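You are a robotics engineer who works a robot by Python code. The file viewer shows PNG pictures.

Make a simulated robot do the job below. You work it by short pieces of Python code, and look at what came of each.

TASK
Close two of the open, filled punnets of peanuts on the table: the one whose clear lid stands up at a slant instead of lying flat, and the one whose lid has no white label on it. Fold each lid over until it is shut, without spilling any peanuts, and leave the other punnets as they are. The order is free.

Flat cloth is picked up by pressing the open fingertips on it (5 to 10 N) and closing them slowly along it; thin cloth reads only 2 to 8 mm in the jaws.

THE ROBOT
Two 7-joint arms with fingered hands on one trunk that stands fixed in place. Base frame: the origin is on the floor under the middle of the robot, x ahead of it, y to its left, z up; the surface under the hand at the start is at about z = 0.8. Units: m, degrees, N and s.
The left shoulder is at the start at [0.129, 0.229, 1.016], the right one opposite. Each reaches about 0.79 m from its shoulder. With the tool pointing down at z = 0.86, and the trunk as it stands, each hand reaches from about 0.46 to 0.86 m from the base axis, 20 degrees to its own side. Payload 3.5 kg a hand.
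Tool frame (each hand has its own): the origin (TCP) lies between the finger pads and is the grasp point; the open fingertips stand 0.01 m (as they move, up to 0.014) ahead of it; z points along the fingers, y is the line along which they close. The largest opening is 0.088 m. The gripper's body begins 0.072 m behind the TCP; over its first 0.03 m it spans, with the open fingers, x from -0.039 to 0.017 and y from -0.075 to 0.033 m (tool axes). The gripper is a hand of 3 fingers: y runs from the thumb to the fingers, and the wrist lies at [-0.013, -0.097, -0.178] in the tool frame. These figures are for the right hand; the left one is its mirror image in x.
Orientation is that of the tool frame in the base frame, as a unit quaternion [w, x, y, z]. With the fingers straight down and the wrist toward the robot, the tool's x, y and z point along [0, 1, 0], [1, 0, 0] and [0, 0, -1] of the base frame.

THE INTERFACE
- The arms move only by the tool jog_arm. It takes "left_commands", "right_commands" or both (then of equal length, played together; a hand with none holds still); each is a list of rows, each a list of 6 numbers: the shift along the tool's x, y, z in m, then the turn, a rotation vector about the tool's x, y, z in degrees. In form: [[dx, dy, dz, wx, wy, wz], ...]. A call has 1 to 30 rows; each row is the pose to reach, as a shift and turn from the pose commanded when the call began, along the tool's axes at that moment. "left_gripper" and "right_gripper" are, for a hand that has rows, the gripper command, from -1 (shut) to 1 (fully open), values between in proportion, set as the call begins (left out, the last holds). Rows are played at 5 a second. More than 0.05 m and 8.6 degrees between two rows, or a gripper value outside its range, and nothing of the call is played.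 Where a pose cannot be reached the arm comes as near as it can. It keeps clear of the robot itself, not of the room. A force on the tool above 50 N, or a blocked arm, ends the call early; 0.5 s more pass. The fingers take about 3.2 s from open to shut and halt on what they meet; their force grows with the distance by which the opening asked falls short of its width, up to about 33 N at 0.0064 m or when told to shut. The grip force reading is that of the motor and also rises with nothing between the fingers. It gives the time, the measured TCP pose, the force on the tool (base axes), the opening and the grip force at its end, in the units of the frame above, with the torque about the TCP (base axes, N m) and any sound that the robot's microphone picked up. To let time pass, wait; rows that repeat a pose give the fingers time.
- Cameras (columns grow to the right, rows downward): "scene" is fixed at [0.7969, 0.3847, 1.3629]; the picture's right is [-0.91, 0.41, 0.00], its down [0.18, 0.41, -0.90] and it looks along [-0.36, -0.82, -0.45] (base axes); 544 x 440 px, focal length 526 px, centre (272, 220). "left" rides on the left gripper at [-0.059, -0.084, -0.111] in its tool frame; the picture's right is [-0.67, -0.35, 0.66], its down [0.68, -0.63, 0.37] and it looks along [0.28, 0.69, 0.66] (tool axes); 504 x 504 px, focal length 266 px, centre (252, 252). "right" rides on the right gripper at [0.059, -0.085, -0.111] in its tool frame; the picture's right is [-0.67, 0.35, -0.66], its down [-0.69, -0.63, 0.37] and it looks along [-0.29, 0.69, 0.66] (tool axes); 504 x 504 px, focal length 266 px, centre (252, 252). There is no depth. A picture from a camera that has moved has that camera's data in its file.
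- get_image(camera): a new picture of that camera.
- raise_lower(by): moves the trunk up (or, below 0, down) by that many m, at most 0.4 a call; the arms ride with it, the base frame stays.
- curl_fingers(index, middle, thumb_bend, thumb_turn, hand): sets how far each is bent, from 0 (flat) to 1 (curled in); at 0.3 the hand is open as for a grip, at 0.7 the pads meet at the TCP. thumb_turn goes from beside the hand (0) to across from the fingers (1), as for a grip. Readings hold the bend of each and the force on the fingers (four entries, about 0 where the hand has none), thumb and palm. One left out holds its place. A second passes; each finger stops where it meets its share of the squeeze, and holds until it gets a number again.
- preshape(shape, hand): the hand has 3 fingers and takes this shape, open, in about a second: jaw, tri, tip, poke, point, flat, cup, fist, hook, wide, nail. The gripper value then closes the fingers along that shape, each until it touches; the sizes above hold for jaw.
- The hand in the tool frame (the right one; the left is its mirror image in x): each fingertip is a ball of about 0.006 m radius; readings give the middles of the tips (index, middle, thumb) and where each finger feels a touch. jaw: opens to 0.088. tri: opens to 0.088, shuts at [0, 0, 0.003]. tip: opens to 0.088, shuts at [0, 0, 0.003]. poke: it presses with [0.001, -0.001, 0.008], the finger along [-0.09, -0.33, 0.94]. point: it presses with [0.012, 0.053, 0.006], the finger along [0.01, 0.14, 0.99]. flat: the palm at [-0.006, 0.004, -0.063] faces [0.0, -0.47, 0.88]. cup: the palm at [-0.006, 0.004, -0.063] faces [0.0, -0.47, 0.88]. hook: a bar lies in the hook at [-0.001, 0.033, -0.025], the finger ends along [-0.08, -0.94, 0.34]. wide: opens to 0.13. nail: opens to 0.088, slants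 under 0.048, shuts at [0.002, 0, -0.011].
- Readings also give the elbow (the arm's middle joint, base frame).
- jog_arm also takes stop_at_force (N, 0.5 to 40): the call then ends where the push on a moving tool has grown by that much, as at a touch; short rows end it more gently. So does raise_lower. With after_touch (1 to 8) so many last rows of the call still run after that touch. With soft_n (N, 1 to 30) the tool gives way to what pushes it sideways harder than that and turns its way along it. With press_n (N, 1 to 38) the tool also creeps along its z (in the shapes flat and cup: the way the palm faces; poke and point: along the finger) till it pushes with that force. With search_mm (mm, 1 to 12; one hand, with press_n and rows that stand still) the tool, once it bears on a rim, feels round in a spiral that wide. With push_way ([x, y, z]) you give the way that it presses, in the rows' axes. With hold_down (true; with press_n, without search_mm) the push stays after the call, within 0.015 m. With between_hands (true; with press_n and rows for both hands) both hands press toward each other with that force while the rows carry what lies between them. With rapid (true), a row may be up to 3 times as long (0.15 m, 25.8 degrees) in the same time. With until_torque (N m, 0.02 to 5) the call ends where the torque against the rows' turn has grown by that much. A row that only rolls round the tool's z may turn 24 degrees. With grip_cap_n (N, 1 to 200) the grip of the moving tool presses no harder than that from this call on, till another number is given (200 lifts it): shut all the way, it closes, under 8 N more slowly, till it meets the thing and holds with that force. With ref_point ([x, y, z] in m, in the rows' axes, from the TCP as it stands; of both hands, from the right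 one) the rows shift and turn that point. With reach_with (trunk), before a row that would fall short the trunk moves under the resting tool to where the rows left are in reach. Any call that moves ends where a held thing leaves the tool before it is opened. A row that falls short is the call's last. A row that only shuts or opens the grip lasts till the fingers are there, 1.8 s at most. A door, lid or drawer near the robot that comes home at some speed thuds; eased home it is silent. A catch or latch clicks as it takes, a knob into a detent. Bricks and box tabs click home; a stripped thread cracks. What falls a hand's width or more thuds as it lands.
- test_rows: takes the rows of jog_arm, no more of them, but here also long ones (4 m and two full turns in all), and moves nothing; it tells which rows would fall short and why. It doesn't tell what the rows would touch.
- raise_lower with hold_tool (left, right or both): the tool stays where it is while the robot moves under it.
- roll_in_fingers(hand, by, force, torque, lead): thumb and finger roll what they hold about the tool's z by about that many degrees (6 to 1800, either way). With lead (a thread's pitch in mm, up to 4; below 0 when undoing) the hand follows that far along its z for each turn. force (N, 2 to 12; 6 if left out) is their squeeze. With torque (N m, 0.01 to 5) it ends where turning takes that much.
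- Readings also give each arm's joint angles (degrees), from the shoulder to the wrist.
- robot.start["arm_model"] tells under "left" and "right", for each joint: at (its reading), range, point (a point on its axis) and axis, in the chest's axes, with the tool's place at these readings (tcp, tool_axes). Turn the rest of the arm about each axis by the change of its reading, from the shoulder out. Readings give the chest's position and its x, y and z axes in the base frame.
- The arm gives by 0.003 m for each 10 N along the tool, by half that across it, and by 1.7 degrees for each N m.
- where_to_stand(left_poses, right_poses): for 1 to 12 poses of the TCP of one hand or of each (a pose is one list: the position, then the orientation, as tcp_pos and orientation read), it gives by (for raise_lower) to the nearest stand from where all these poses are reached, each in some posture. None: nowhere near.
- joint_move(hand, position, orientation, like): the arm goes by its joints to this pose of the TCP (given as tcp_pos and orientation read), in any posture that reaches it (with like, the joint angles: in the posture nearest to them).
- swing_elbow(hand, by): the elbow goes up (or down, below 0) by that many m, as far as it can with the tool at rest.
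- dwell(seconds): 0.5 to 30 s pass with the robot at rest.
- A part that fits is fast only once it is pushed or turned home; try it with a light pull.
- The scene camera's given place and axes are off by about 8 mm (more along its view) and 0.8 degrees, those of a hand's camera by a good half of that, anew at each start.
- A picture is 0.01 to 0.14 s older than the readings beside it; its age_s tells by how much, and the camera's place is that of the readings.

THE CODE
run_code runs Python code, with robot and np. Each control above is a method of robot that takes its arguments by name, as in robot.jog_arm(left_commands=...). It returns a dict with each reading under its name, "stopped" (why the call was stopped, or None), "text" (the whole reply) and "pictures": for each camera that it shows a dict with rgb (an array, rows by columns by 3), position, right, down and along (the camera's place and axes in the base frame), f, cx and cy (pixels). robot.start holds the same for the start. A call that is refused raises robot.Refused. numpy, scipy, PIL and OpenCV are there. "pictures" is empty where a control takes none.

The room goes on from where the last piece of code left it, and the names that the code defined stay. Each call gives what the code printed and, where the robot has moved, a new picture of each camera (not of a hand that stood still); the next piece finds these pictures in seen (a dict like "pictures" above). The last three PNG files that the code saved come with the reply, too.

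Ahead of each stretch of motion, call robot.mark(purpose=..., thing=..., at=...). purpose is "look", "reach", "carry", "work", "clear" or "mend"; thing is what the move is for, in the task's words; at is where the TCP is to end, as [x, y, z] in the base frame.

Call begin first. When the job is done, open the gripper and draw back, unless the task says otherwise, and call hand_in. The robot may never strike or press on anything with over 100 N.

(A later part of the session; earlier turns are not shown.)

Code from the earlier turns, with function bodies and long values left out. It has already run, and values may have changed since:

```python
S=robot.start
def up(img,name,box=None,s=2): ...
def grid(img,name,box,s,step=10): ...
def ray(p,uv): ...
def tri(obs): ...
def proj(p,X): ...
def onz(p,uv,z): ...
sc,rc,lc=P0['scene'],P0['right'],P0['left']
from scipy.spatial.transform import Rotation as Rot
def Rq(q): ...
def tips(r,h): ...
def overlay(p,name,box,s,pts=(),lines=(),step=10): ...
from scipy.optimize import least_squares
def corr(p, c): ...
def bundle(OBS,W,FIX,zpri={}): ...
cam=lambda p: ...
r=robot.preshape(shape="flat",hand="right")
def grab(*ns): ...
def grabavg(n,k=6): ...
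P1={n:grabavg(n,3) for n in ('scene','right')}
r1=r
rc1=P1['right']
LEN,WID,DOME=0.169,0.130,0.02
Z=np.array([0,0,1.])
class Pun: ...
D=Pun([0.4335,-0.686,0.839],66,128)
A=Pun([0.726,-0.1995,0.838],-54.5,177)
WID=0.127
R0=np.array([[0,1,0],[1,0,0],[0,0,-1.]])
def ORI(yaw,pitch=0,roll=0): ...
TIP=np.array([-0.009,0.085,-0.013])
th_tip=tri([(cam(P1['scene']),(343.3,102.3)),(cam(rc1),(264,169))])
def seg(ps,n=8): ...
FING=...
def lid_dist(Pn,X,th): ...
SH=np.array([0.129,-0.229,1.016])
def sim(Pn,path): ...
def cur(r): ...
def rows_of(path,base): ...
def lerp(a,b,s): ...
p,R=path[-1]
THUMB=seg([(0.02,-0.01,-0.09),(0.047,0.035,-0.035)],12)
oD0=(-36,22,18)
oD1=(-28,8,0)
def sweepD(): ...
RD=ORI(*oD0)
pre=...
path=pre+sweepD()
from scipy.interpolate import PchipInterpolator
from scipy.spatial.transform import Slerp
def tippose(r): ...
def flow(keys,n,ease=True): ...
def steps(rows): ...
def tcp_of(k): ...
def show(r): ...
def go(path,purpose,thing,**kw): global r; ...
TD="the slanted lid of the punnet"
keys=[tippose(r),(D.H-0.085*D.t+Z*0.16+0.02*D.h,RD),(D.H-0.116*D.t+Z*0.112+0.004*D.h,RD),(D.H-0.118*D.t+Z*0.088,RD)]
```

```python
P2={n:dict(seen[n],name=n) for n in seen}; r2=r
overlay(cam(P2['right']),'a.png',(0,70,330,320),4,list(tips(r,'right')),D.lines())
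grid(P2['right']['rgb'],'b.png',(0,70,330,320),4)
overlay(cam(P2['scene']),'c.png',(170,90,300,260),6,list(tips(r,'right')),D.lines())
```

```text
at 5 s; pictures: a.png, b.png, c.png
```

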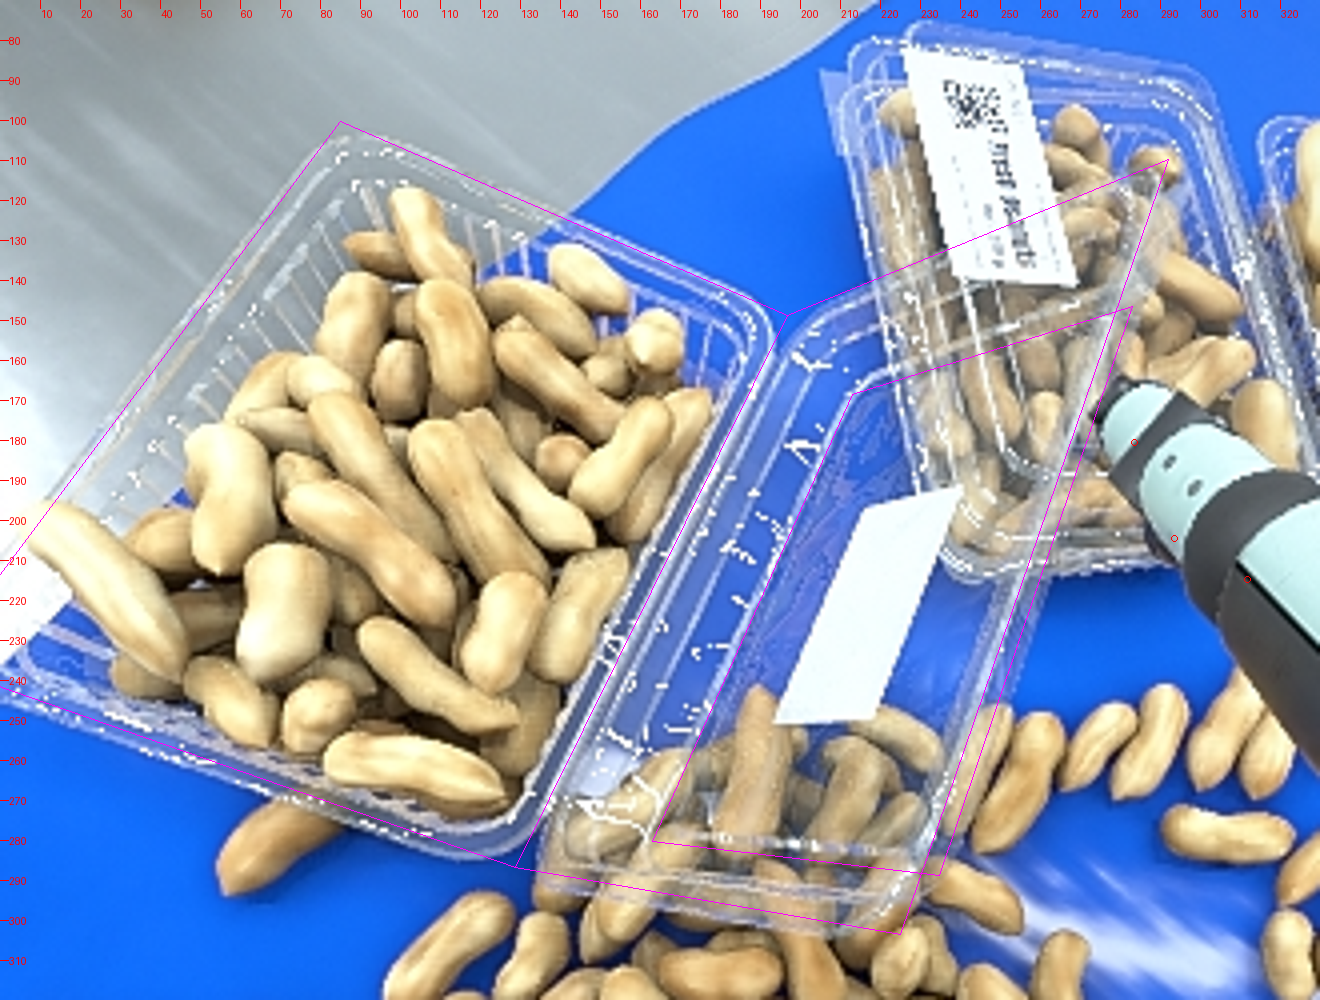

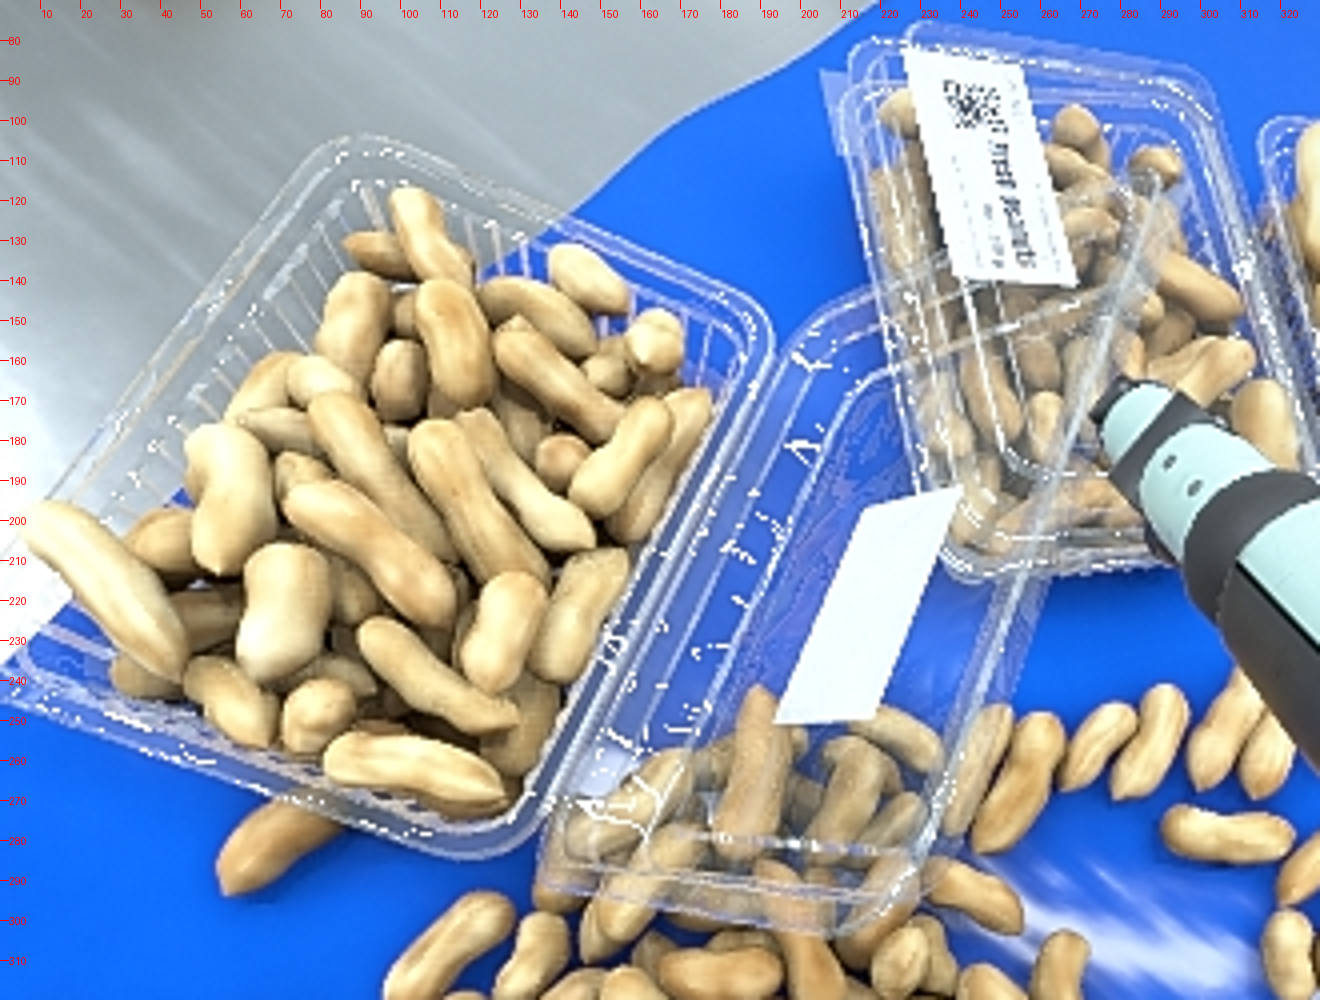

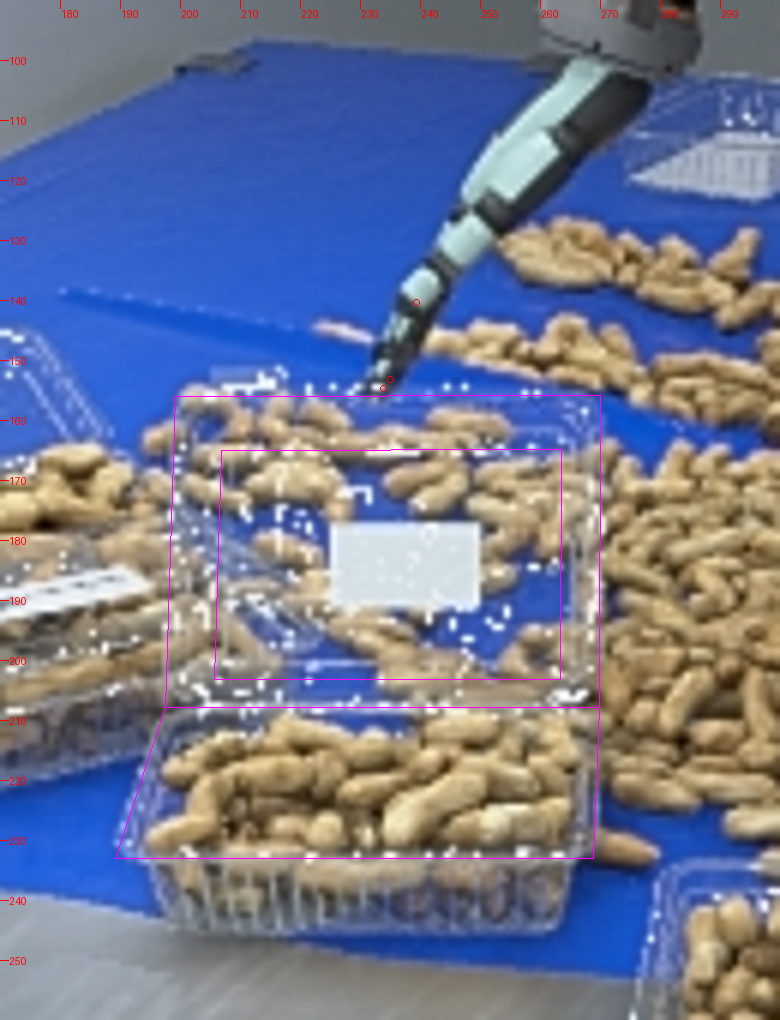

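```python
TIP=np.array([-0.0098,0.0893,-0.0162])
FING=np.r_[seg([(-0.011,0.024,-0.075),(-0.01,0.06,-0.048),TIP]),seg([(0.009,0.018,-0.075),(0.0095,0.05,-0.047),(0.0091,0.0775,-0.0166)])]
D.H=D.H-0.001*D.t
oD1=(-28,5,-3)
def keyD(th):
    s=np.clip((100-th)/90,0,1)
    rr=np.interp(th,[60,137],[0.101,0.114]); nn=np.interp(th,[90,137],[0.026,0.016])
    return (D.lid(rr,nn,-0.004,th),ORI(*lerp(oD0,oD1,s)))
keys=[tippose(r),(D.H-0.108*D.t+Z*0.074-0.004*D.h,RD)]+[keyD(t) for t in np.linspace(131,50,12)]
go(flow(keys,18),"work",TD)
print(D.loc(tips(r,'right')))
```

```text
steps (np.float64(0.014062046855247385), np.float64(1.9600645886553376))
time: 9.3
right_tcp_pos: [0.3828, -0.5897, 0.9404]
right_orientation: [-0.121, 0.87, 0.478, -0.004]
right_ft_force: [0.2, 0.9, 0.2]
right_wrist_torque: [-0.01, 0.04, 0.01]
right_grip_width: 0.0803
right_grasp_force: 0.1
right_shape: flat
right_bend: [0.0, 0.0, 0.7, 0.0]
right_finger forces: [0.0, 0.1, 0.0, 0.0, 0.0, 0.0]
right_fingertips: [[0.0098, 0.0809, -0.0211], [-0.0098, 0.0893, -0.0162], [0.0337, 0.0476, -0.0394]]
right_joint angles: [-45.6, 84.4, 83.5, 97.3, 124.9, -102.7, 60.8]
right_elbow: [0.0507, -0.5316, 1.0347]
right joints allow a turn about the tool's z of: [70.0, -60.0]
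chest position: [0.0772, -0.0019, 0.9944]
stopped None tips [[ 0.4579 -0.6275  0.9446]
 [ 0.4536 -0.6471  0.9359]
 [ 0.4455 -0.5942  0.9721]]
[[ 0.0644  0.0015  0.1056]
 [ 0.0447 -0.0026  0.0969]
 [ 0.0897  0.0264  0.1331]]
at 9 s; pictures: scene, right
```

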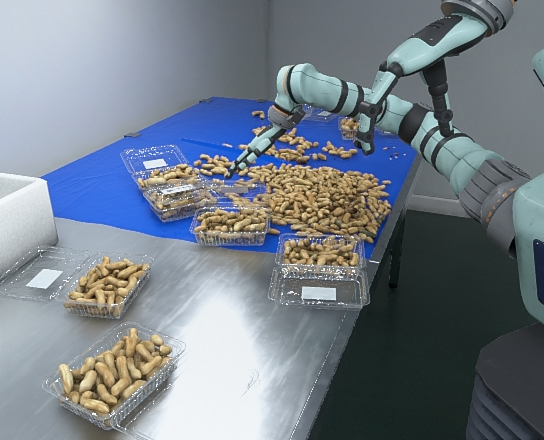

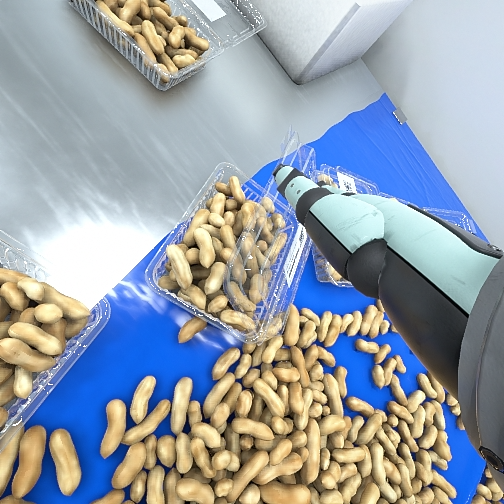

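```python
P3={n:dict(seen[n],name=n) for n in seen}; r3=r
overlay(cam(P3['right']),'a.png',(130,110,350,360),4.5,list(tips(r,'right')),D.lines(47))
overlay(cam(P3['scene']),'c.png',(170,130,300,260),7,list(tips(r,'right')),D.lines(47))
```

```text
at 9 s; pictures: a.png, c.png
```

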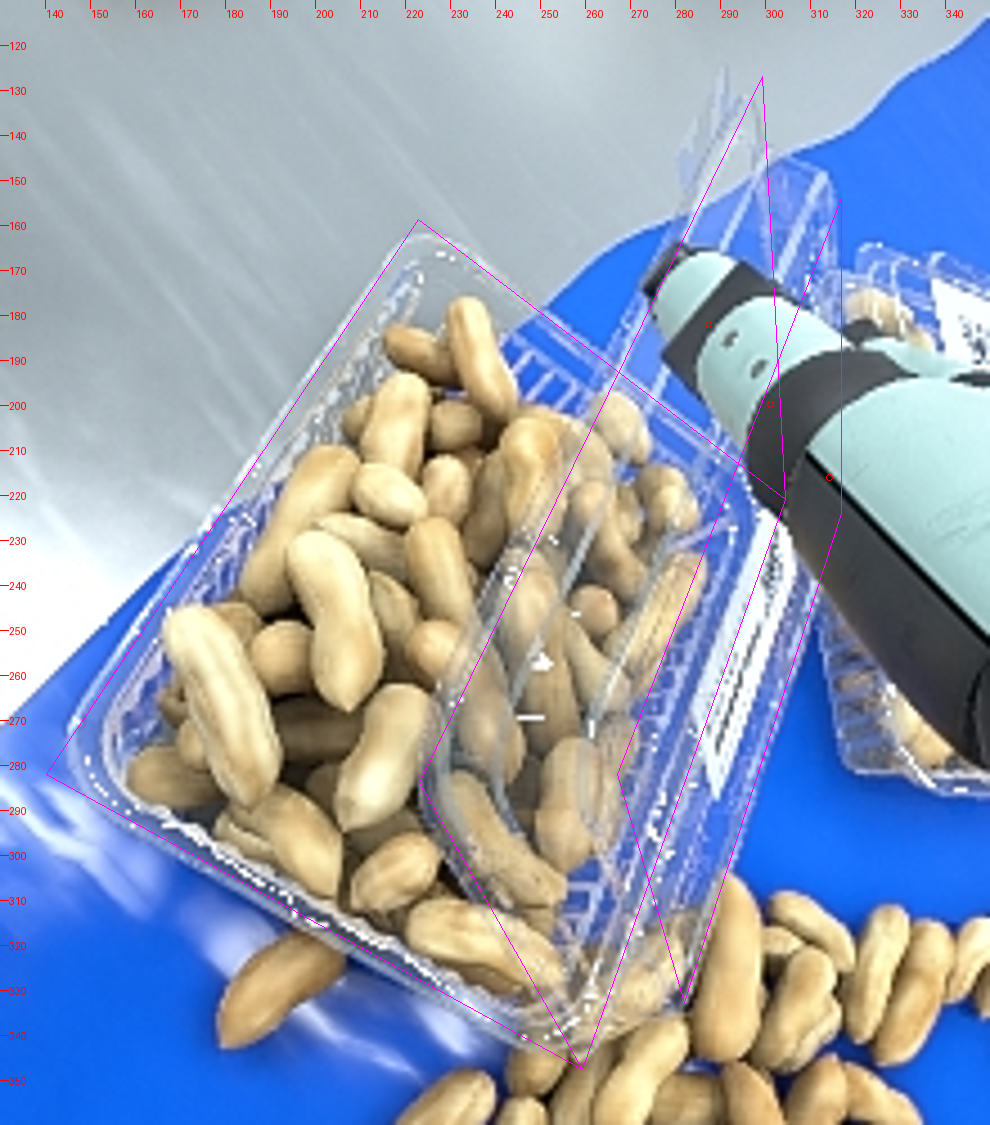

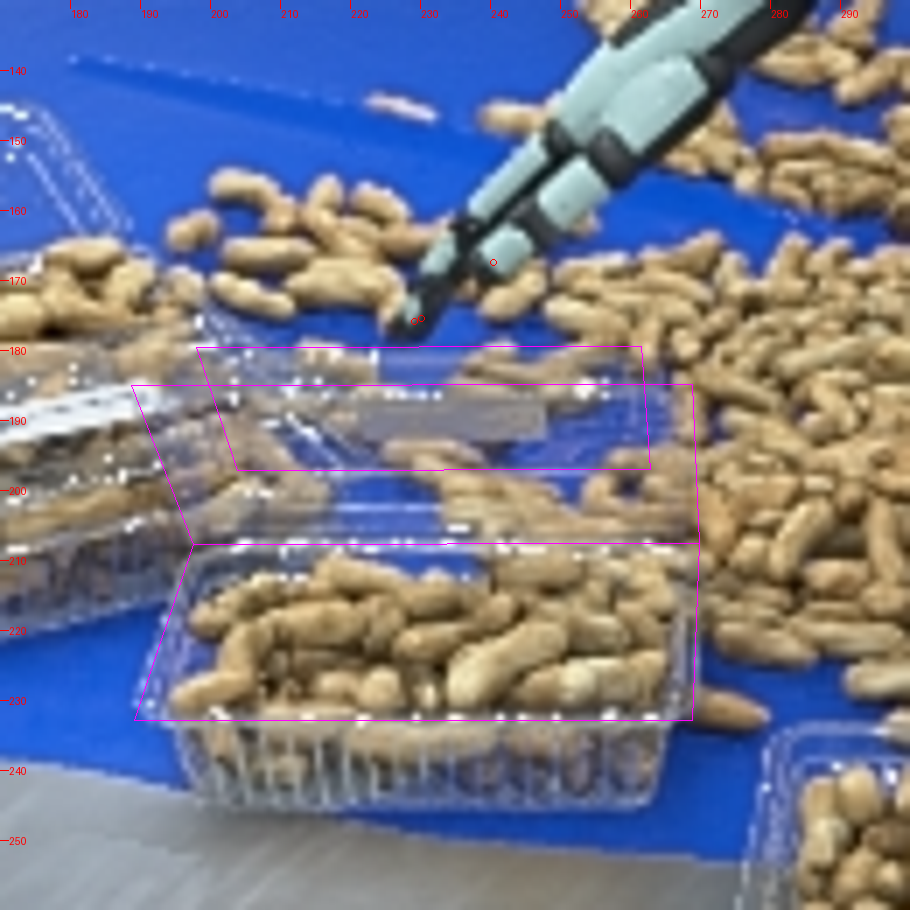

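```python
oD1=(-28,5,-8)
o50=lerp(oD0,(-28,5,-3),50/90)
def keyD2(th):
    s=np.clip((50-th)/42,0,1)
    return (D.lid(0.101-0.011*min(1,s*1.5),0.026,0.0,th),ORI(*lerp(o50,oD1,s)))
keys=[tippose(r)]+[keyD2(t) for t in np.linspace(43,8,6)]
go(flow(keys,8),"work",TD)
print(D.loc(tips(r,'right')))
if r['stopped'] is None and abs(r['right_ft_force'][2])<3:
    path=[(D.H+D.t*t+Z*z,ORI(*oD1)) for t,z in zip([.087,.088,.089,.0895,.09,.09,.09,.09,.09,.09],np.linspace(0.036,0.018,10))]
    go(path,"work",TD,stop_at_force=6)
    print(D.loc(tips(r,'right')))
```

```text
steps (np.float64(0.014466158416849832), np.float64(3.211493438882919))
time: 11.2
right_tcp_pos: [0.3922, -0.559, 0.8695]
right_orientation: [0.0, 0.852, 0.517, -0.085]
right_ft_force: [-0.5, 0.6, -0.3]
right_wrist_torque: [0.04, -0.05, 0.02]
right_grip_width: 0.0803
right_grasp_force: 0.2
right_shape: flat
right_bend: [0.0, 0.0, 0.7, 0.0]
right_finger forces: [0.0, 0.0, 0.1, 0.0, 0.1, 0.0]
right_fingertips: [[0.0098, 0.0809, -0.0211], [-0.0098, 0.0893, -0.0162], [0.0337, 0.0476, -0.0394]]
right_joint angles: [-42.4, 81.2, 69.9, 117.4, 99.3, -91.8, 64.6]
right_elbow: [0.0397, -0.5332, 1.0136]
right joints allow a turn about the tool's z of: [70.0, -90.0]
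chest position: [0.0769, -0.0021, 0.9954]
stopped None tips [[ 0.4709 -0.5862  0.8818]
 [ 0.4688 -0.6078  0.879 ]
 [ 0.455  -0.548   0.8993]]
[[ 0.1074  0.0064  0.0428]
 [ 0.0868 -0.0004  0.04  ]
 [ 0.1358  0.0365  0.0603]]
steps (np.float64(0.004105470121556415), np.float64(0.3929597149794933))
time: 13.7
right_tcp_pos: [0.3921, -0.5562, 0.8541]
right_orientation: [0.007, 0.856, 0.512, -0.076]
right_ft_force: [-0.5, -0.1, 3.9]
right_wrist_torque: [-0.21, -0.34, -0.05]
right_grip_width: 0.0
right_grasp_force: 0.1
right_shape: flat
right_bend: [0.0, 0.0, 0.7, 0.0]
right_finger forces: [0.4, 3.7, 0.1, 0.0, 0.0, 0.0]
right_fingertips: [[0.0098, 0.0809, -0.0211], [-0.0088, 0.0906, -0.0177], [0.0337, 0.0476, -0.0394]]
right_touch: [[0.0098, 0.0811, -0.0145], [-0.0073, 0.0897, -0.0128], -]
right_joint angles: [-41.9, 80.4, 66.5, 119.0, 95.1, -88.6, 66.1]
right_elbow: [0.0384, -0.5354, 1.0124]
right joints allow a turn about the tool's z of: [70.0, -90.0]
chest position: [0.0764, -0.0023, 0.9952]
heard: click
stopped in row 10 (right hand): the force on the tool changed by as much as was asked; the commanded pose now lies on the row's line, as far along as the tool got
stopped stopped in row 10 (right hand): the force on the tool changed by as much as was asked; the commanded pose now lies on the row's line, as far along as the tool got tips [[ 0.4702 -0.5842  0.8683]
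 [ 0.4696 -0.6054  0.8668]
 [ 0.4543 -0.5458  0.8853]]
[[ 0.1089  0.0079  0.0293]
 [ 0.0893 -0.0002  0.0278]
 [ 0.1375  0.038   0.0463]]
at 14 s; pictures: scene, right
```

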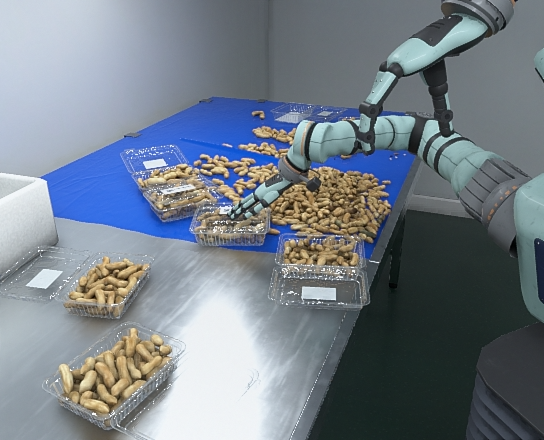

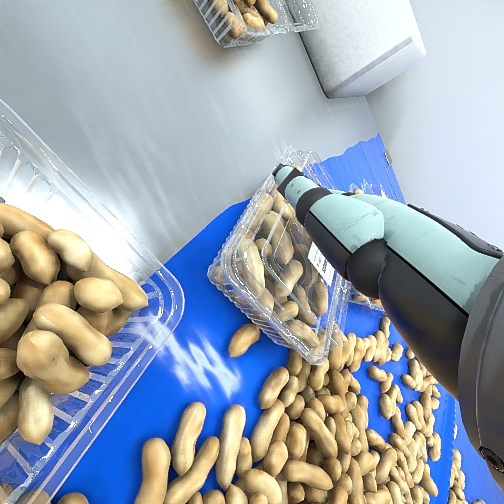

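```python
P4={n:dict(seen[n],name=n) for n in seen}; r4=r
overlay(cam(P4['right']),'a.png',(195,135,365,375),5,[],D.lines(0))
grid(P4['right']['rgb'],'b.png',(195,135,365,375),5)
grid(P4['scene']['rgb'],'c.png',(175,175,290,260),9)
```

```text
at 14 s; pictures: a.png, b.png, c.png
```

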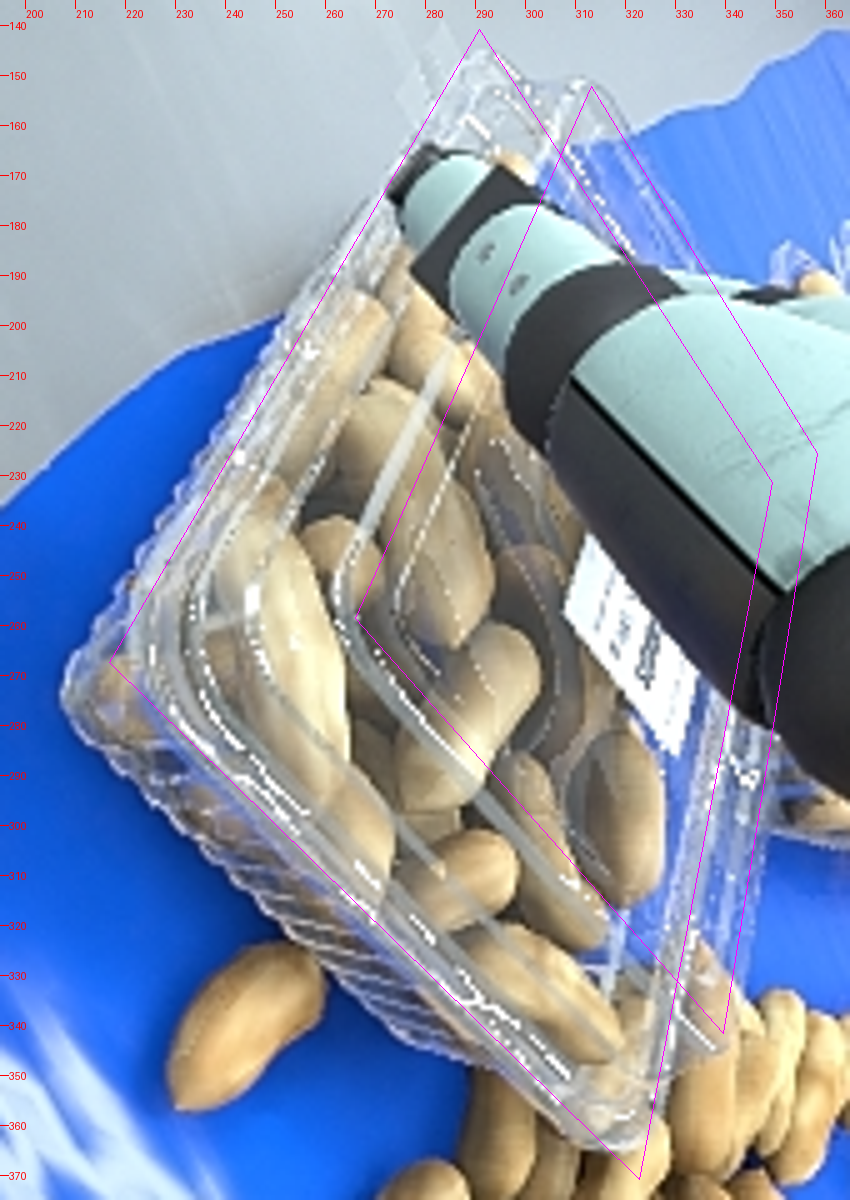

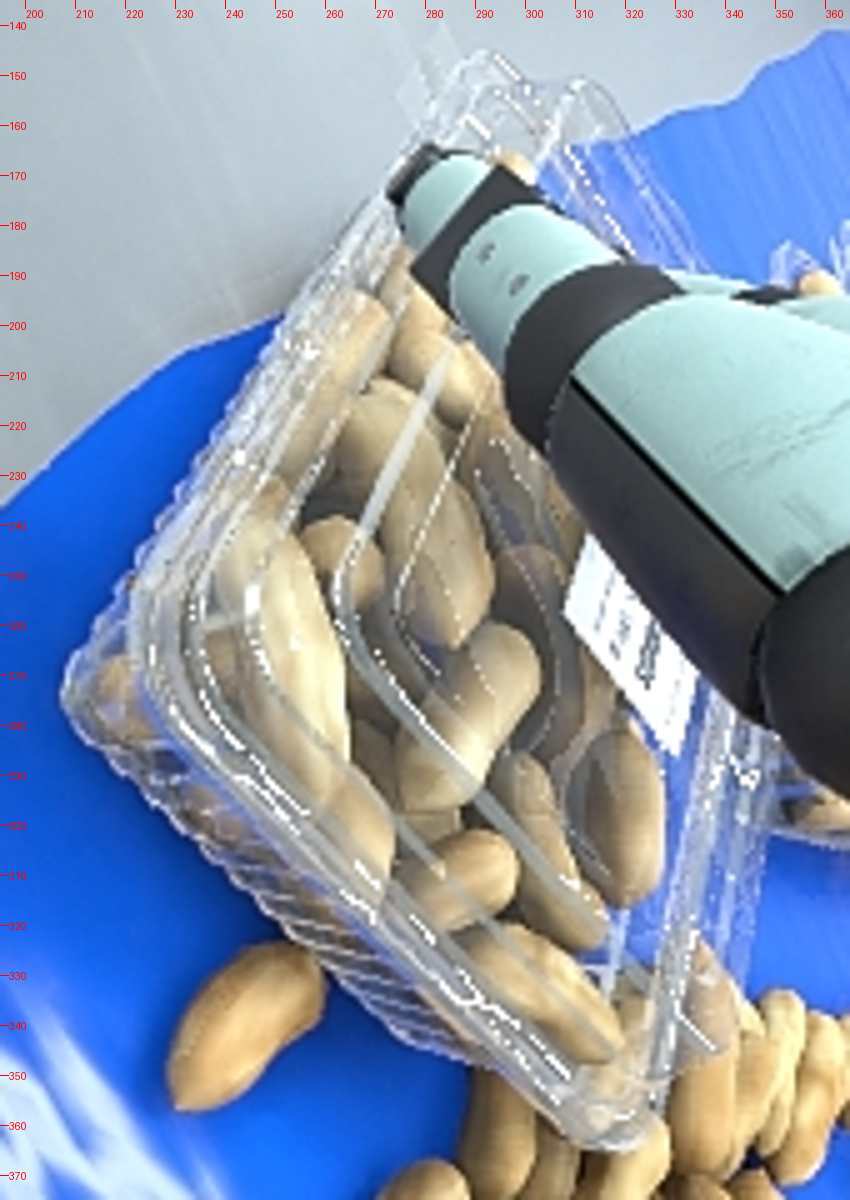

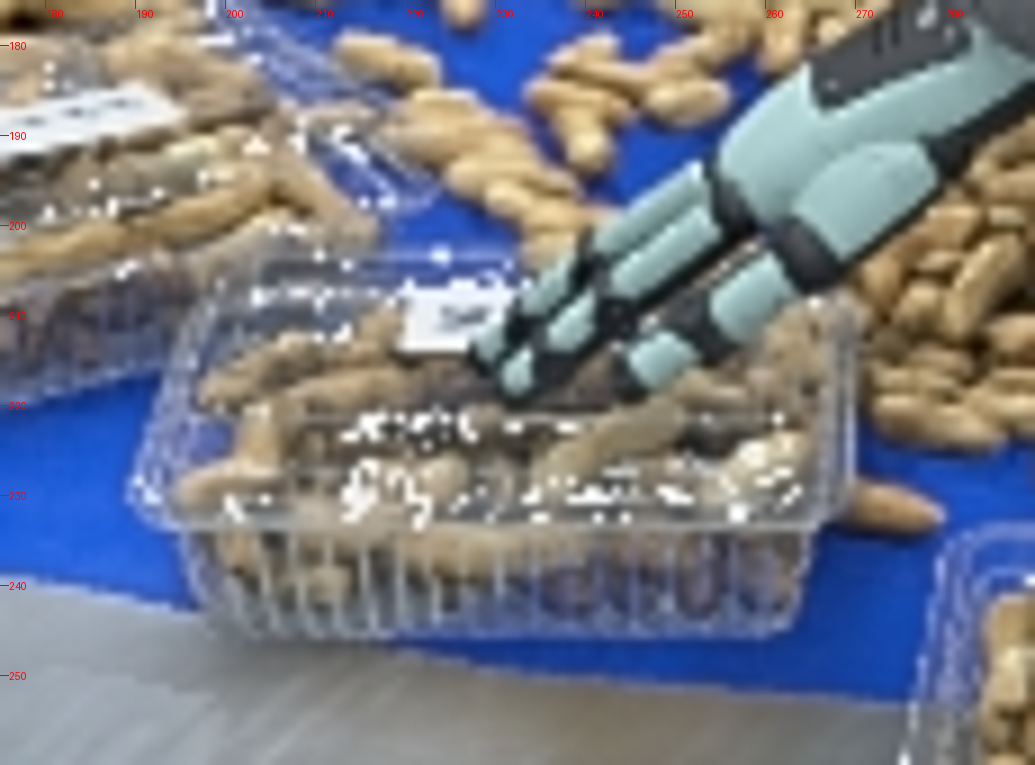

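```python
FING=np.r_[seg([(-0.011,0.024,-0.075),(-0.01,0.06,-0.048),TIP]),seg([(0.009,0.018,-0.075),(0.0095,0.052,-0.049),(0.0098,0.0809,-0.0211)])]
THUMB=np.r_[seg([(0.02,-0.01,-0.09),(0.047,0.038,-0.037)],12),seg([(0.02,-0.01,-0.09),(0.0337,0.0476,-0.0394)],12)]
print('table lip',[A.loc(onz(cam(lc),uv,0.81)) for uv in [(240,290.5),(345,298),(500,310),(240,298.5),(345,309.5),(500,324)]],[onz(cam(lc),uv,0.81) for uv in [(240,298.5),(500,324)]])
oA0=(-25,-14,8); oA1=(-25,5,-5)
RA=ORI(*oA0)
def ptA(t,z,a=0): return A.H+A.t*t+A.h*a+Z*(z-A.H[2])
def keyA(th):
    s=np.clip((125-th)/115,0,1)
    rr=np.interp(th,[90,170],[0.100,0.104])
    return (A.lid(rr,0.0275,-0.006,th),ORI(*lerp(oA0,oA1,s)))
scoop=[(ptA(-0.165,0.86,-.025),RA),(ptA(-0.148,0.825,-.02),RA),(ptA(-0.13,0.815,-.012),RA),(ptA(-0.112,0.815,-.006),RA)]
pathA=scoop+[keyA(t) for t in np.linspace(172,4,22)]
sim(A,pathA)
p4,R4=tippose(r)
mid=(np.array([0.555,-0.32,0.95]),ORI(-22,0,0))
trans=[(p4+Z*0.045+0.01*D.t,R4),mid,(ptA(-0.165,0.905,-.06),ORI(-25,-11,6))]
print(robot.test_rows(right_commands=rows_of(trans+pathA,cur(r)))['text'])
```

```text
table lip [array([-0.2589,  0.3259, -0.028 ]), array([-0.208,  0.031, -0.028]), array([-0.1714, -0.1891, -0.028 ]), array([-0.2792,  0.315 , -0.028 ]), array([-0.2297,  0.0245, -0.028 ]), array([-0.1906, -0.1916, -0.028 ])] [array([0.8203, 0.2107, 0.81  ]), array([ 0.4594, -0.1556,  0.81  ])]
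[-0.165 -0.025  0.022] lid 177 at 15 gap 0.035 thumb 0.096 wrist 0.351 [ 0.4001 -0.0102  0.97  ]
[-0.148 -0.02  -0.013] lid 177 at 15 gap 0.021 thumb 0.073 wrist 0.362 [ 0.4141 -0.0212  0.935 ]
[-0.13  -0.012 -0.023] lid 177 at 15 gap 0.009 thumb 0.056 wrist 0.372 [ 0.431  -0.0312  0.925 ]
[-0.112 -0.006 -0.023] lid 175.0 at 13 gap 0.001 thumb 0.039 wrist 0.379 [ 0.4464 -0.0424  0.925 ]
[-0.1068 -0.006  -0.0128] lid 168.0 at 11 gap 0.001 thumb 0.038 wrist 0.377 [ 0.4494 -0.0466  0.9352]
[-0.1073 -0.006   0.0021] lid 161.5 at 12 gap 0.000 thumb 0.042 wrist 0.374 [ 0.4491 -0.0462  0.9501]
[-0.1056 -0.006   0.0169] lid 154.5 at 12 gap 0.000 thumb 0.044 wrist 0.372 [ 0.4501 -0.0476  0.9649]
[-0.1018 -0.006   0.0312] lid 147.5 at 12 gap 0.001 thumb 0.045 wrist 0.371 [ 0.4523 -0.0506  0.9792]
[-0.0962 -0.006   0.0448] lid 140.5 at 15 gap 0.000 thumb 0.046 wrist 0.371 [ 0.4555 -0.0552  0.9928]
[-0.0888 -0.006   0.0575] lid 132.5 at 15 gap 0.000 thumb 0.048 wrist 0.371 [ 0.4599 -0.0613  1.0054]
[-0.0797 -0.006   0.0689] lid 124.5 at 15 gap 0.000 thumb 0.049 wrist 0.373 [ 0.4655 -0.0685  1.0176]
[-0.0691 -0.006   0.079 ] lid 116.5 at 15 gap 0.000 thumb 0.051 wrist 0.379 [ 0.475  -0.0759  1.033 ]
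[-0.0573 -0.006   0.0875] lid 108.5 at 15 gap 0.000 thumb 0.053 wrist 0.386 [ 0.4854 -0.0843  1.0468]
[-0.0445 -0.006   0.0942] lid 100.5 at 15 gap 0.000 thumb 0.055 wrist 0.394 [ 0.4964 -0.0936  1.0587]
[-0.031  -0.006   0.0991] lid 92.5 at 15 gap 0.000 thumb 0.057 wrist 0.403 [ 0.508  -0.1036  1.0687]
[-0.0169 -0.006   0.1023] lid 84.5 at 15 gap 0.000 thumb 0.059 wrist 0.412 [ 0.52   -0.114   1.0769]
[-0.0025 -0.006   0.1037] lid 76.5 at 15 gap 0.000 thumb 0.060 wrist 0.422 [ 0.5324 -0.1248  1.0832]
[ 0.012 -0.006  0.103] lid 68.5 at 15 gap 0.000 thumb 0.060 wrist 0.432 [ 0.5448 -0.1357  1.0873]
[ 0.0262 -0.006   0.1004] lid 60.5 at 15 gap 0.000 thumb 0.059 wrist 0.442 [ 0.5573 -0.1464  1.0892]
[ 0.0399 -0.006   0.0957] lid 52.5 at 15 gap 0.000 thumb 0.057 wrist 0.452 [ 0.5695 -0.1567  1.0891]
[ 0.0528 -0.006   0.0892] lid 44.5 at 15 gap 0.000 thumb 0.054 wrist 0.462 [ 0.5814 -0.1665  1.0871]
[ 0.0647 -0.006   0.081 ] lid 36.5 at 15 gap 0.000 thumb 0.050 wrist 0.472 [ 0.5928 -0.1754  1.0831]
[ 0.0754 -0.006   0.0712] lid 28.5 at 15 gap 0.000 thumb 0.045 wrist 0.481 [ 0.6035 -0.1834  1.0775]
[ 0.0846 -0.006   0.06  ] lid 20.5 at 15 gap 0.000 thumb 0.039 wrist 0.489 [ 0.6135 -0.1902  1.0703]
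[ 0.0921 -0.006   0.0477] lid 12.5 at 15 gap 0.000 thumb 0.032 wrist 0.497 [ 0.6226 -0.1957  1.0618]
[ 0.0978 -0.006   0.0344] lid 4.5 at 15 gap 0.000 thumb 0.023 wrist 0.500 [ 0.6271 -0.2003  1.0495]
right hand would fall short: row 5 (row 5: joint 7 at its end (1 is at the shoulder); short by 0.041 m and 1.0 degrees; another posture of the arm reaches the last pose; with reach_with the robot looks for a place from which the rows are in reach)
right fingertips at the last pose, as now bent (base frame): [[0.779, -0.259, 0.868], [0.779, -0.28, 0.866], [0.761, -0.223, 0.89]]
at 14 s; pictures: scene
```

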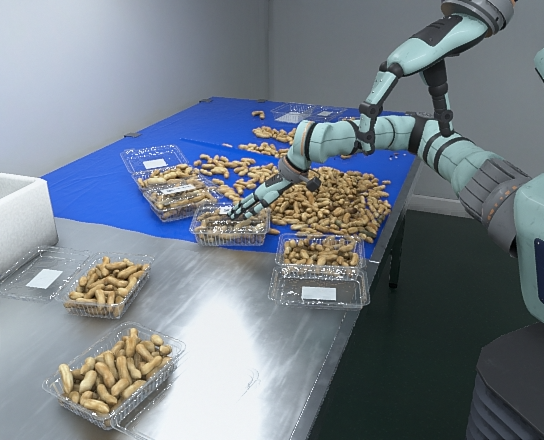

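```python
AM=S['arm_model']['right']
at=np.array(AM['at']);rng=np.array(AM['range']);PT=np.array(AM['point']);AX=np.array(AM['axis'])
def fk(q,rd):
    Cp=np.array(rd['chest position']);Cr=np.array(rd['chest axes']).T
    Rr=np.eye(3);tt=np.zeros(3);pts=[]
    for i in range(7):
        pts.append(Rr@PT[i]+tt)
        Ri=Rot.from_rotvec(AX[i]/np.linalg.norm(AX[i])*np.radians(q[i]-at[i])).as_matrix()
        tt=Rr@(PT[i]-Ri@PT[i])+tt;Rr=Rr@Ri
    return Cp+Cr@(Rr@AM['tcp']+tt),Cr@Rr@np.array(AM['tool_axes']).T,Cp+np.array(pts)@Cr.T
q0=np.array(r['right_joint angles']);a=fk(q0,r);print(a[0],r['right_tcp_pos'],a[2][3],np.degrees(Rot.from_matrix(a[1].T@cur(r)[1]).magnitude()))
def ik(k,q,rd,ez=None):
    p,R=k;o=p-R@TIP
    def f(x):
        a=fk(x,rd);e=list((a[0]-o)*1000)+list(np.degrees(Rot.from_matrix(a[1].T@R).as_rotvec())*3)+list((x-q)*0.02)
        if ez: e.append((a[2][3][2]-ez)*200)
        return e
    s=least_squares(f,np.clip(q,rng[:,0]+.1,rng[:,1]-.1),bounds=(rng[:,0],rng[:,1]))
    return s.x,np.linalg.norm(s.fun[:6]),fk(s.x,rd)[2]
for yaw in (-15,-5,5):
    oA0=(yaw,-14,8); oA1=(-12,5,-5); RA=ORI(*oA0)
    scoop=[(ptA(-0.165,0.86,-.025),RA),(ptA(-0.148,0.825,-.02),RA),(ptA(-0.13,0.815,-.012),RA),(ptA(-0.112,0.815,-.006),RA)]
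    pathA=scoop+[keyA(t) for t in np.linspace(172,4,12)]
    trans=[(p4+Z*0.045+0.01*D.t,R4),(mid[0],ORI((yaw-28)/2)),(ptA(-0.165,0.905,-.06),ORI(yaw,-11,6))]
    print(yaw,robot.test_rows(right_commands=rows_of(trans+pathA,cur(r)))['text'].split('\n')[0])
    for ez in (None,1.03):
        q=q0
        for k in flow([(p4,R4)]+trans+scoop[:2],14): q,e,pts=ik(k,q,r,ez)
        print('  ',ez,q.round(0),round(e,1),pts[3])
```

```text
[ 0.3894 -0.5554  0.8566] [0.3921, -0.5562, 0.8541] [ 0.0362 -0.5346  1.0111] 0.08813418322340082
-15 right hand would fall short: row 3, 4, 5, 6, 7, 8, 9, 10, 11, 12, 13, 14, 15, 16, 17, 18, 19 (row 3: joint 2 at its end (1 is at the shoulder); short by 0.073 m and 5.0 degrees; another posture of the arm reaches the last pose; with reach_with the robot looks for a place from which the rows are in reach)
   None [-66. 147.  80. 126.  54. -69. 139.] 71.6 [ 0.3323 -0.4167  1.0652]
   1.03 [-66. 147.  80. 126.  54. -69. 139.] 71.6 [ 0.3323 -0.4167  1.0652]
-5 every row is in reach
   None [-66. 147.  78. 126.  50. -66. 133.] 47.9 [ 0.3323 -0.417   1.0645]
   1.03 [108.  56. -94. 129.  62. -97. 147.] 0.0 [ 0.4062 -0.3679  1.03  ]
5 every row is in reach
   None [-66. 147.  77. 125.  46. -60. 125.] 24.5 [ 0.3322 -0.4173  1.0638]
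   1.03 [105.  63. -93. 131.  52. -82. 131.] 0.0 [ 0.3841 -0.4051  1.03  ]
at 14 s; pictures: scene
```

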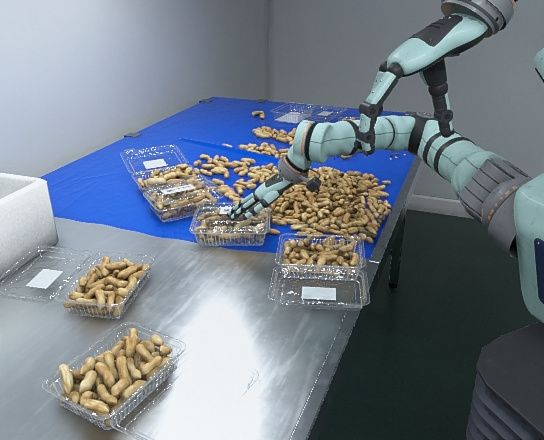

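```python
qg=np.array([108,56,-94,129,62,-97,147.])
for yaw in (-25,-15,-5,5):
    for ez in (0.85,0.92,0.98,1.05,1.12):
        q=qg
        for _ in range(3): q,e,pts=ik((ptA(-0.148,0.825,-.02),ORI(yaw,-14,8)),q,r,ez)
        print(yaw,ez,q.round(0),round(e,1),pts[3])
yaw=-5
oA0=(yaw,-14,8); RA=ORI(*oA0)
scoop=[(ptA(-0.16,0.86,-.035),RA),(ptA(-0.145,0.825,-.025),RA),(ptA(-0.13,0.815,-.015),RA),(ptA(-0.112,0.815,-.006),RA)]
for m in ([0.555,-0.32,0.95],[0.6,-0.38,0.93],[0.64,-0.42,0.93]):
    trans=[(p4+Z*0.04+0.015*D.t,R4),(np.array(m),ORI(-18,-5,0))]
    pp=flow([(p4,R4)]+trans+[(ptA(-0.16,0.905,-.06),RA)]+scoop[:1],20)
    print(m,robot.test_rows(right_commands=rows_of(pp+scoop[1:]+[keyA(t) for t in np.linspace(172,4,7)],cur(r)))['text'].split('\n')[0])
    q=q0
    for i,k in enumerate(pp):
        q,e,pts=ik(k,q,r)
        if i%3==1: print('   ',q.round(0),round(e,1),pts[3])
```

```text
-25 0.85 [  76.   30.  -55.  117.   79. -157.  163.] 0.0 [ 0.3955 -0.2948  0.85  ]
-25 0.92 [  89.   37.  -69.  117.   84. -144.  169.] 0.0 [ 0.42   -0.3078  0.92  ]
-25 0.98 [ 101.   40.  -82.  117.   84. -132.  171.] 0.0 [ 0.4304 -0.3042  0.98  ]
-25 1.05 [ 116.   41.  -97.  117.   84. -115.  172.] 2.0 [ 0.431  -0.2864  1.0477]
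-25 1.12 [ 131.   37. -113.  116.   84.  -97.  172.] 5.2 [ 0.4182 -0.2506  1.1132]
-15 0.85 [  73.   37.  -53.  123.   67. -138.  142.] 0.0 [ 0.3843 -0.332   0.85  ]
-15 0.92 [  86.   44.  -68.  124.   71. -129.  151.] 0.0 [ 0.4077 -0.3453  0.92  ]
-15 0.98 [  99.   47.  -81.  124.   73. -119.  156.] 0.0 [ 0.4188 -0.3418  0.98  ]
-15 1.05 [ 115.   47.  -99.  124.   73. -106.  162.] 0.0 [ 0.4221 -0.3211  1.05  ]
-15 1.12 [ 131.   42. -117.  124.   71.  -91.  168.] 0.0 [ 0.4124 -0.278   1.12  ]
-5 0.85 [  68.   43.  -49.  128.   59. -121.  123.] 0.0 [ 0.367  -0.3689  0.85  ]
-5 0.92 [  82.   51.  -65.  128.   62. -113.  133.] 0.0 [ 0.389  -0.3834  0.92  ]
-5 0.98 [  95.   55.  -80.  129.   62. -105.  141.] 0.0 [ 0.4009 -0.3805  0.98  ]
-5 1.05 [113.  55. -99. 129.  61. -94. 149.] 0.0 [ 0.4071 -0.36    1.05  ]
-5 1.12 [ 131.   50. -119.  128.   58.  -82.  159.] 0.0 [ 0.403  -0.3165  1.12  ]
5 0.85 [  63.   49.  -44.  130.   56. -105.  105.] 0.0 [ 0.3448 -0.4022  0.85  ]
5 0.92 [ 77.  58. -60. 131.  56. -96. 116.] 0.0 [ 0.3649 -0.4187  0.92  ]
5 0.98 [ 91.  63. -77. 131.  54. -89. 124.] 0.0 [ 0.3771 -0.4171  0.98  ]
5 1.05 [111.  63. -99. 131.  51. -79. 135.] 0.0 [ 0.3861 -0.3974  1.05  ]
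5 1.12 [ 130.   57. -122.  131.   45.  -69.  148.] 0.0 [ 0.3881 -0.3539  1.12  ]
[0.555, -0.32, 0.95] right hand would fall short: row 16, 17, 18, 19, 20, 21, 22, 23, 24, 25, 26, 27, 28, 29, 30 (row 16: joint 2 at its end (1 is at the shoulder); short by 0.006 m and 1.0 degrees; another posture of the arm reaches the last pose; with reach_with the robot looks for a place from which the rows are in reach)
    [-43.  84.  73. 118. 102. -95.  69.] 0.0 [ 0.0496 -0.5361  1.0243]
    [-42.  90.  77. 125. 104. -96.  80.] 0.0 [ 0.0777 -0.5372  1.041 ]
    [-41. 104.  79. 132. 104. -96.  99.] 0.0 [ 0.1435 -0.5268  1.0763]
    [-41. 121.  79. 134. 100. -94. 116.] 0.0 [ 0.2162 -0.4921  1.1112]
    [-43. 138.  80. 135.  91. -91. 132.] 0.0 [ 0.285  -0.4331  1.1327]
    [-60. 147.  90. 133.  73. -88. 136.] 14.7 [ 0.3298 -0.41    1.088 ]
    [-66. 147.  85. 130.  58. -75. 133.] 36.0 [ 0.3324 -0.4157  1.0676]
[0.6, -0.38, 0.93] every row is in reach
    [-43.  84.  73. 118. 102. -95.  69.] 0.0 [ 0.0498 -0.5361  1.0245]
    [-41.  94.  72. 121. 100. -90.  78.] 0.0 [ 0.0969 -0.5369  1.0475]
    [-41. 110.  70. 121.  95. -82.  92.] 0.0 [ 0.173  -0.5176  1.0862]
    [-41. 122.  71. 128.  89. -81. 108.] 0.0 [ 0.221  -0.4909  1.1089]
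    [-41. 139.  73. 132.  84. -83. 130.] 0.0 [ 0.2865 -0.4304  1.1344]
    [-61. 147.  90. 133.  73. -88. 136.] 14.5 [ 0.3299 -0.4102  1.0874]
    [-66. 147.  85. 130.  58. -75. 133.] 36.0 [ 0.3324 -0.4157  1.0676]
[0.64, -0.42, 0.93] every row is in reach
    [-43.  84.  73. 118. 102. -95.  69.] 0.0 [ 0.0504 -0.5361  1.025 ]
    [-40.  98.  70. 115.  99. -86.  75.] 0.0 [ 0.1156 -0.5347  1.0562]
    [-42. 115.  67. 110.  93. -73.  83.] 0.0 [ 0.1957 -0.5076  1.0944]
    [-41. 123.  68. 121.  87. -74. 101.] 0.0 [ 0.2268 -0.4879  1.1092]
    [-40. 138.  70. 130.  82. -79. 126.] 0.0 [ 0.2836 -0.4335  1.1341]
    [-61. 147.  90. 133.  73. -88. 136.] 13.8 [ 0.3298 -0.4101  1.0877]
    [-66. 147.  85. 130.  58. -75. 133.] 36.0 [ 0.3324 -0.4157  1.0676]
at 14 s; pictures: scene
```

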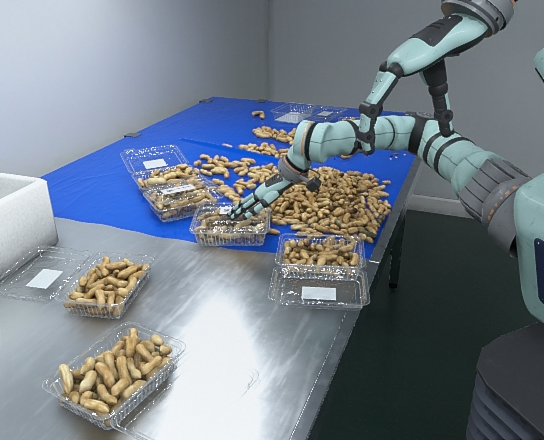

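```python
TA="the unlabelled lid of the punnet"
midk=(np.array([0.635,-0.40,0.928]),ORI(-18,-5,0))
go(flow([(p4,R4),(p4+Z*0.035+0.012*D.t,R4),midk],11),"clear",TD)
```

```text
steps (np.float64(0.04076450647573581), np.float64(2.0943418549537247))
time: 16.3
right_tcp_pos: [0.5557, -0.3641, 0.8994]
right_orientation: [0.025, 0.808, 0.588, 0.019]
right_ft_force: [0.1, 0.2, 0.3]
right_wrist_torque: [-0.02, 0.0, -0.03]
right_grip_width: 0.0
right_grasp_force: 0.0
right_shape: flat
right_bend: [0.0, 0.0, 0.7, 0.0]
right_finger forces: [0.1, 0.2, 0.0, 0.1, 0.0, 0.0]
right_fingertips: [[0.0098, 0.0809, -0.0211], [-0.0092, 0.0891, -0.0171], [0.0337, 0.0476, -0.0394]]
right_joint angles: [-38.2, 118.1, 63.7, 114.2, 93.0, -74.5, 89.7]
right_elbow: [0.2063, -0.5014, 1.103]
right joints allow a turn about the tool's z of: [70.0, -90.0]
chest position: [0.0778, -0.001, 0.9953]
stopped None tips [[ 0.6343 -0.3792  0.9255]
 [ 0.6365 -0.3999  0.922 ]
 [ 0.6089 -0.3459  0.9418]]
at 16 s; pictures: scene, right
```

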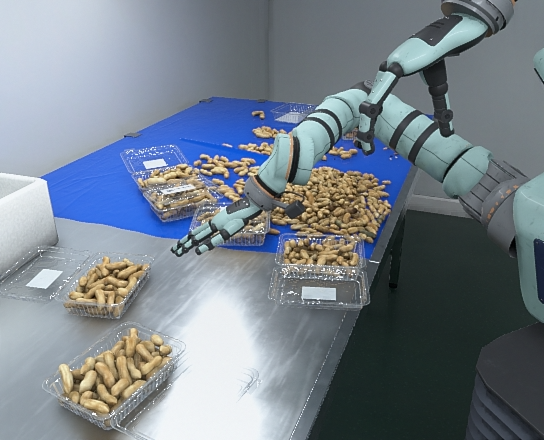

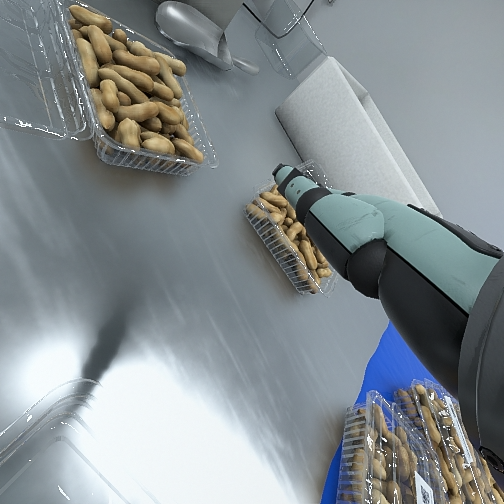

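```python
P5={n:dict(seen[n],name=n) for n in seen}; r5=r
p5,R5=tippose(r)
for yaw in (-15,-5,5,15,25):
    oA0=(yaw,-14,8); RA=ORI(*oA0)
    scoop=[(ptA(-0.16,0.86,-.035),RA),(ptA(-0.145,0.825,-.025),RA),(ptA(-0.13,0.815,-.015),RA),(ptA(-0.112,0.815,-.006),RA)]
    pp=flow([(p5,R5),(ptA(-0.15,0.90,-.07),RA)]+scoop[:1],14)
    print(yaw,robot.test_rows(right_commands=rows_of(pp+scoop[1:]+[keyA(t) for t in np.linspace(172,4,10)],cur(r)))['text'].split('\n')[0])
overlay(cam(P5['right']),'a.png',(0,0,240,200),5,[],A.lines())
```

```text
-15 right hand would fall short: row 9, 10, 11, 12, 13, 14, 15, 16, 17, 18, 19, 20, 21, 22, 23, 24, 25, 26, 27 (row 9: joint 2 at its end (1 is at the shoulder); short by 0.015 m and 1.0 degrees; another posture of the arm reaches the last pose; with reach_with the robot looks for a place from which the rows are in reach)
-5 right hand would fall short: row 11, 12, 13, 14, 15, 16, 17, 18, 19, 20, 21, 22, 23, 24, 25, 26, 27 (row 11: joint 2 at its end (1 is at the shoulder); short by 0.019 m and 1.0 degrees; another posture of the arm reaches the last pose; with reach_with the robot looks for a place from which the rows are in reach)
5 right hand would fall short: row 13, 14, 15, 16, 17, 18, 19, 25, 26, 27 (row 13: joint 1, 2 at its end (1 is at the shoulder); short by 0.012 m and 0.0 degrees; another posture of the arm reaches the last pose; with reach_with the robot looks for a place from which the rows are in reach)
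15 right hand would fall short: row 25, 26, 27 (row 25: joint 2 at its end (1 is at the shoulder); short by 0.013 m and 3.0 degrees; another posture of the arm reaches the last pose; with reach_with the robot looks for a place from which the rows are in reach)
25 right hand would fall short: row 25, 26, 27 (row 25: joint 2 at its end (1 is at the shoulder); short by 0.004 m and 1.0 degrees; another posture of the arm reaches the last pose; with reach_with the robot looks for a place from which the rows are in reach)
at 16 s; pictures: scene, a.png
```

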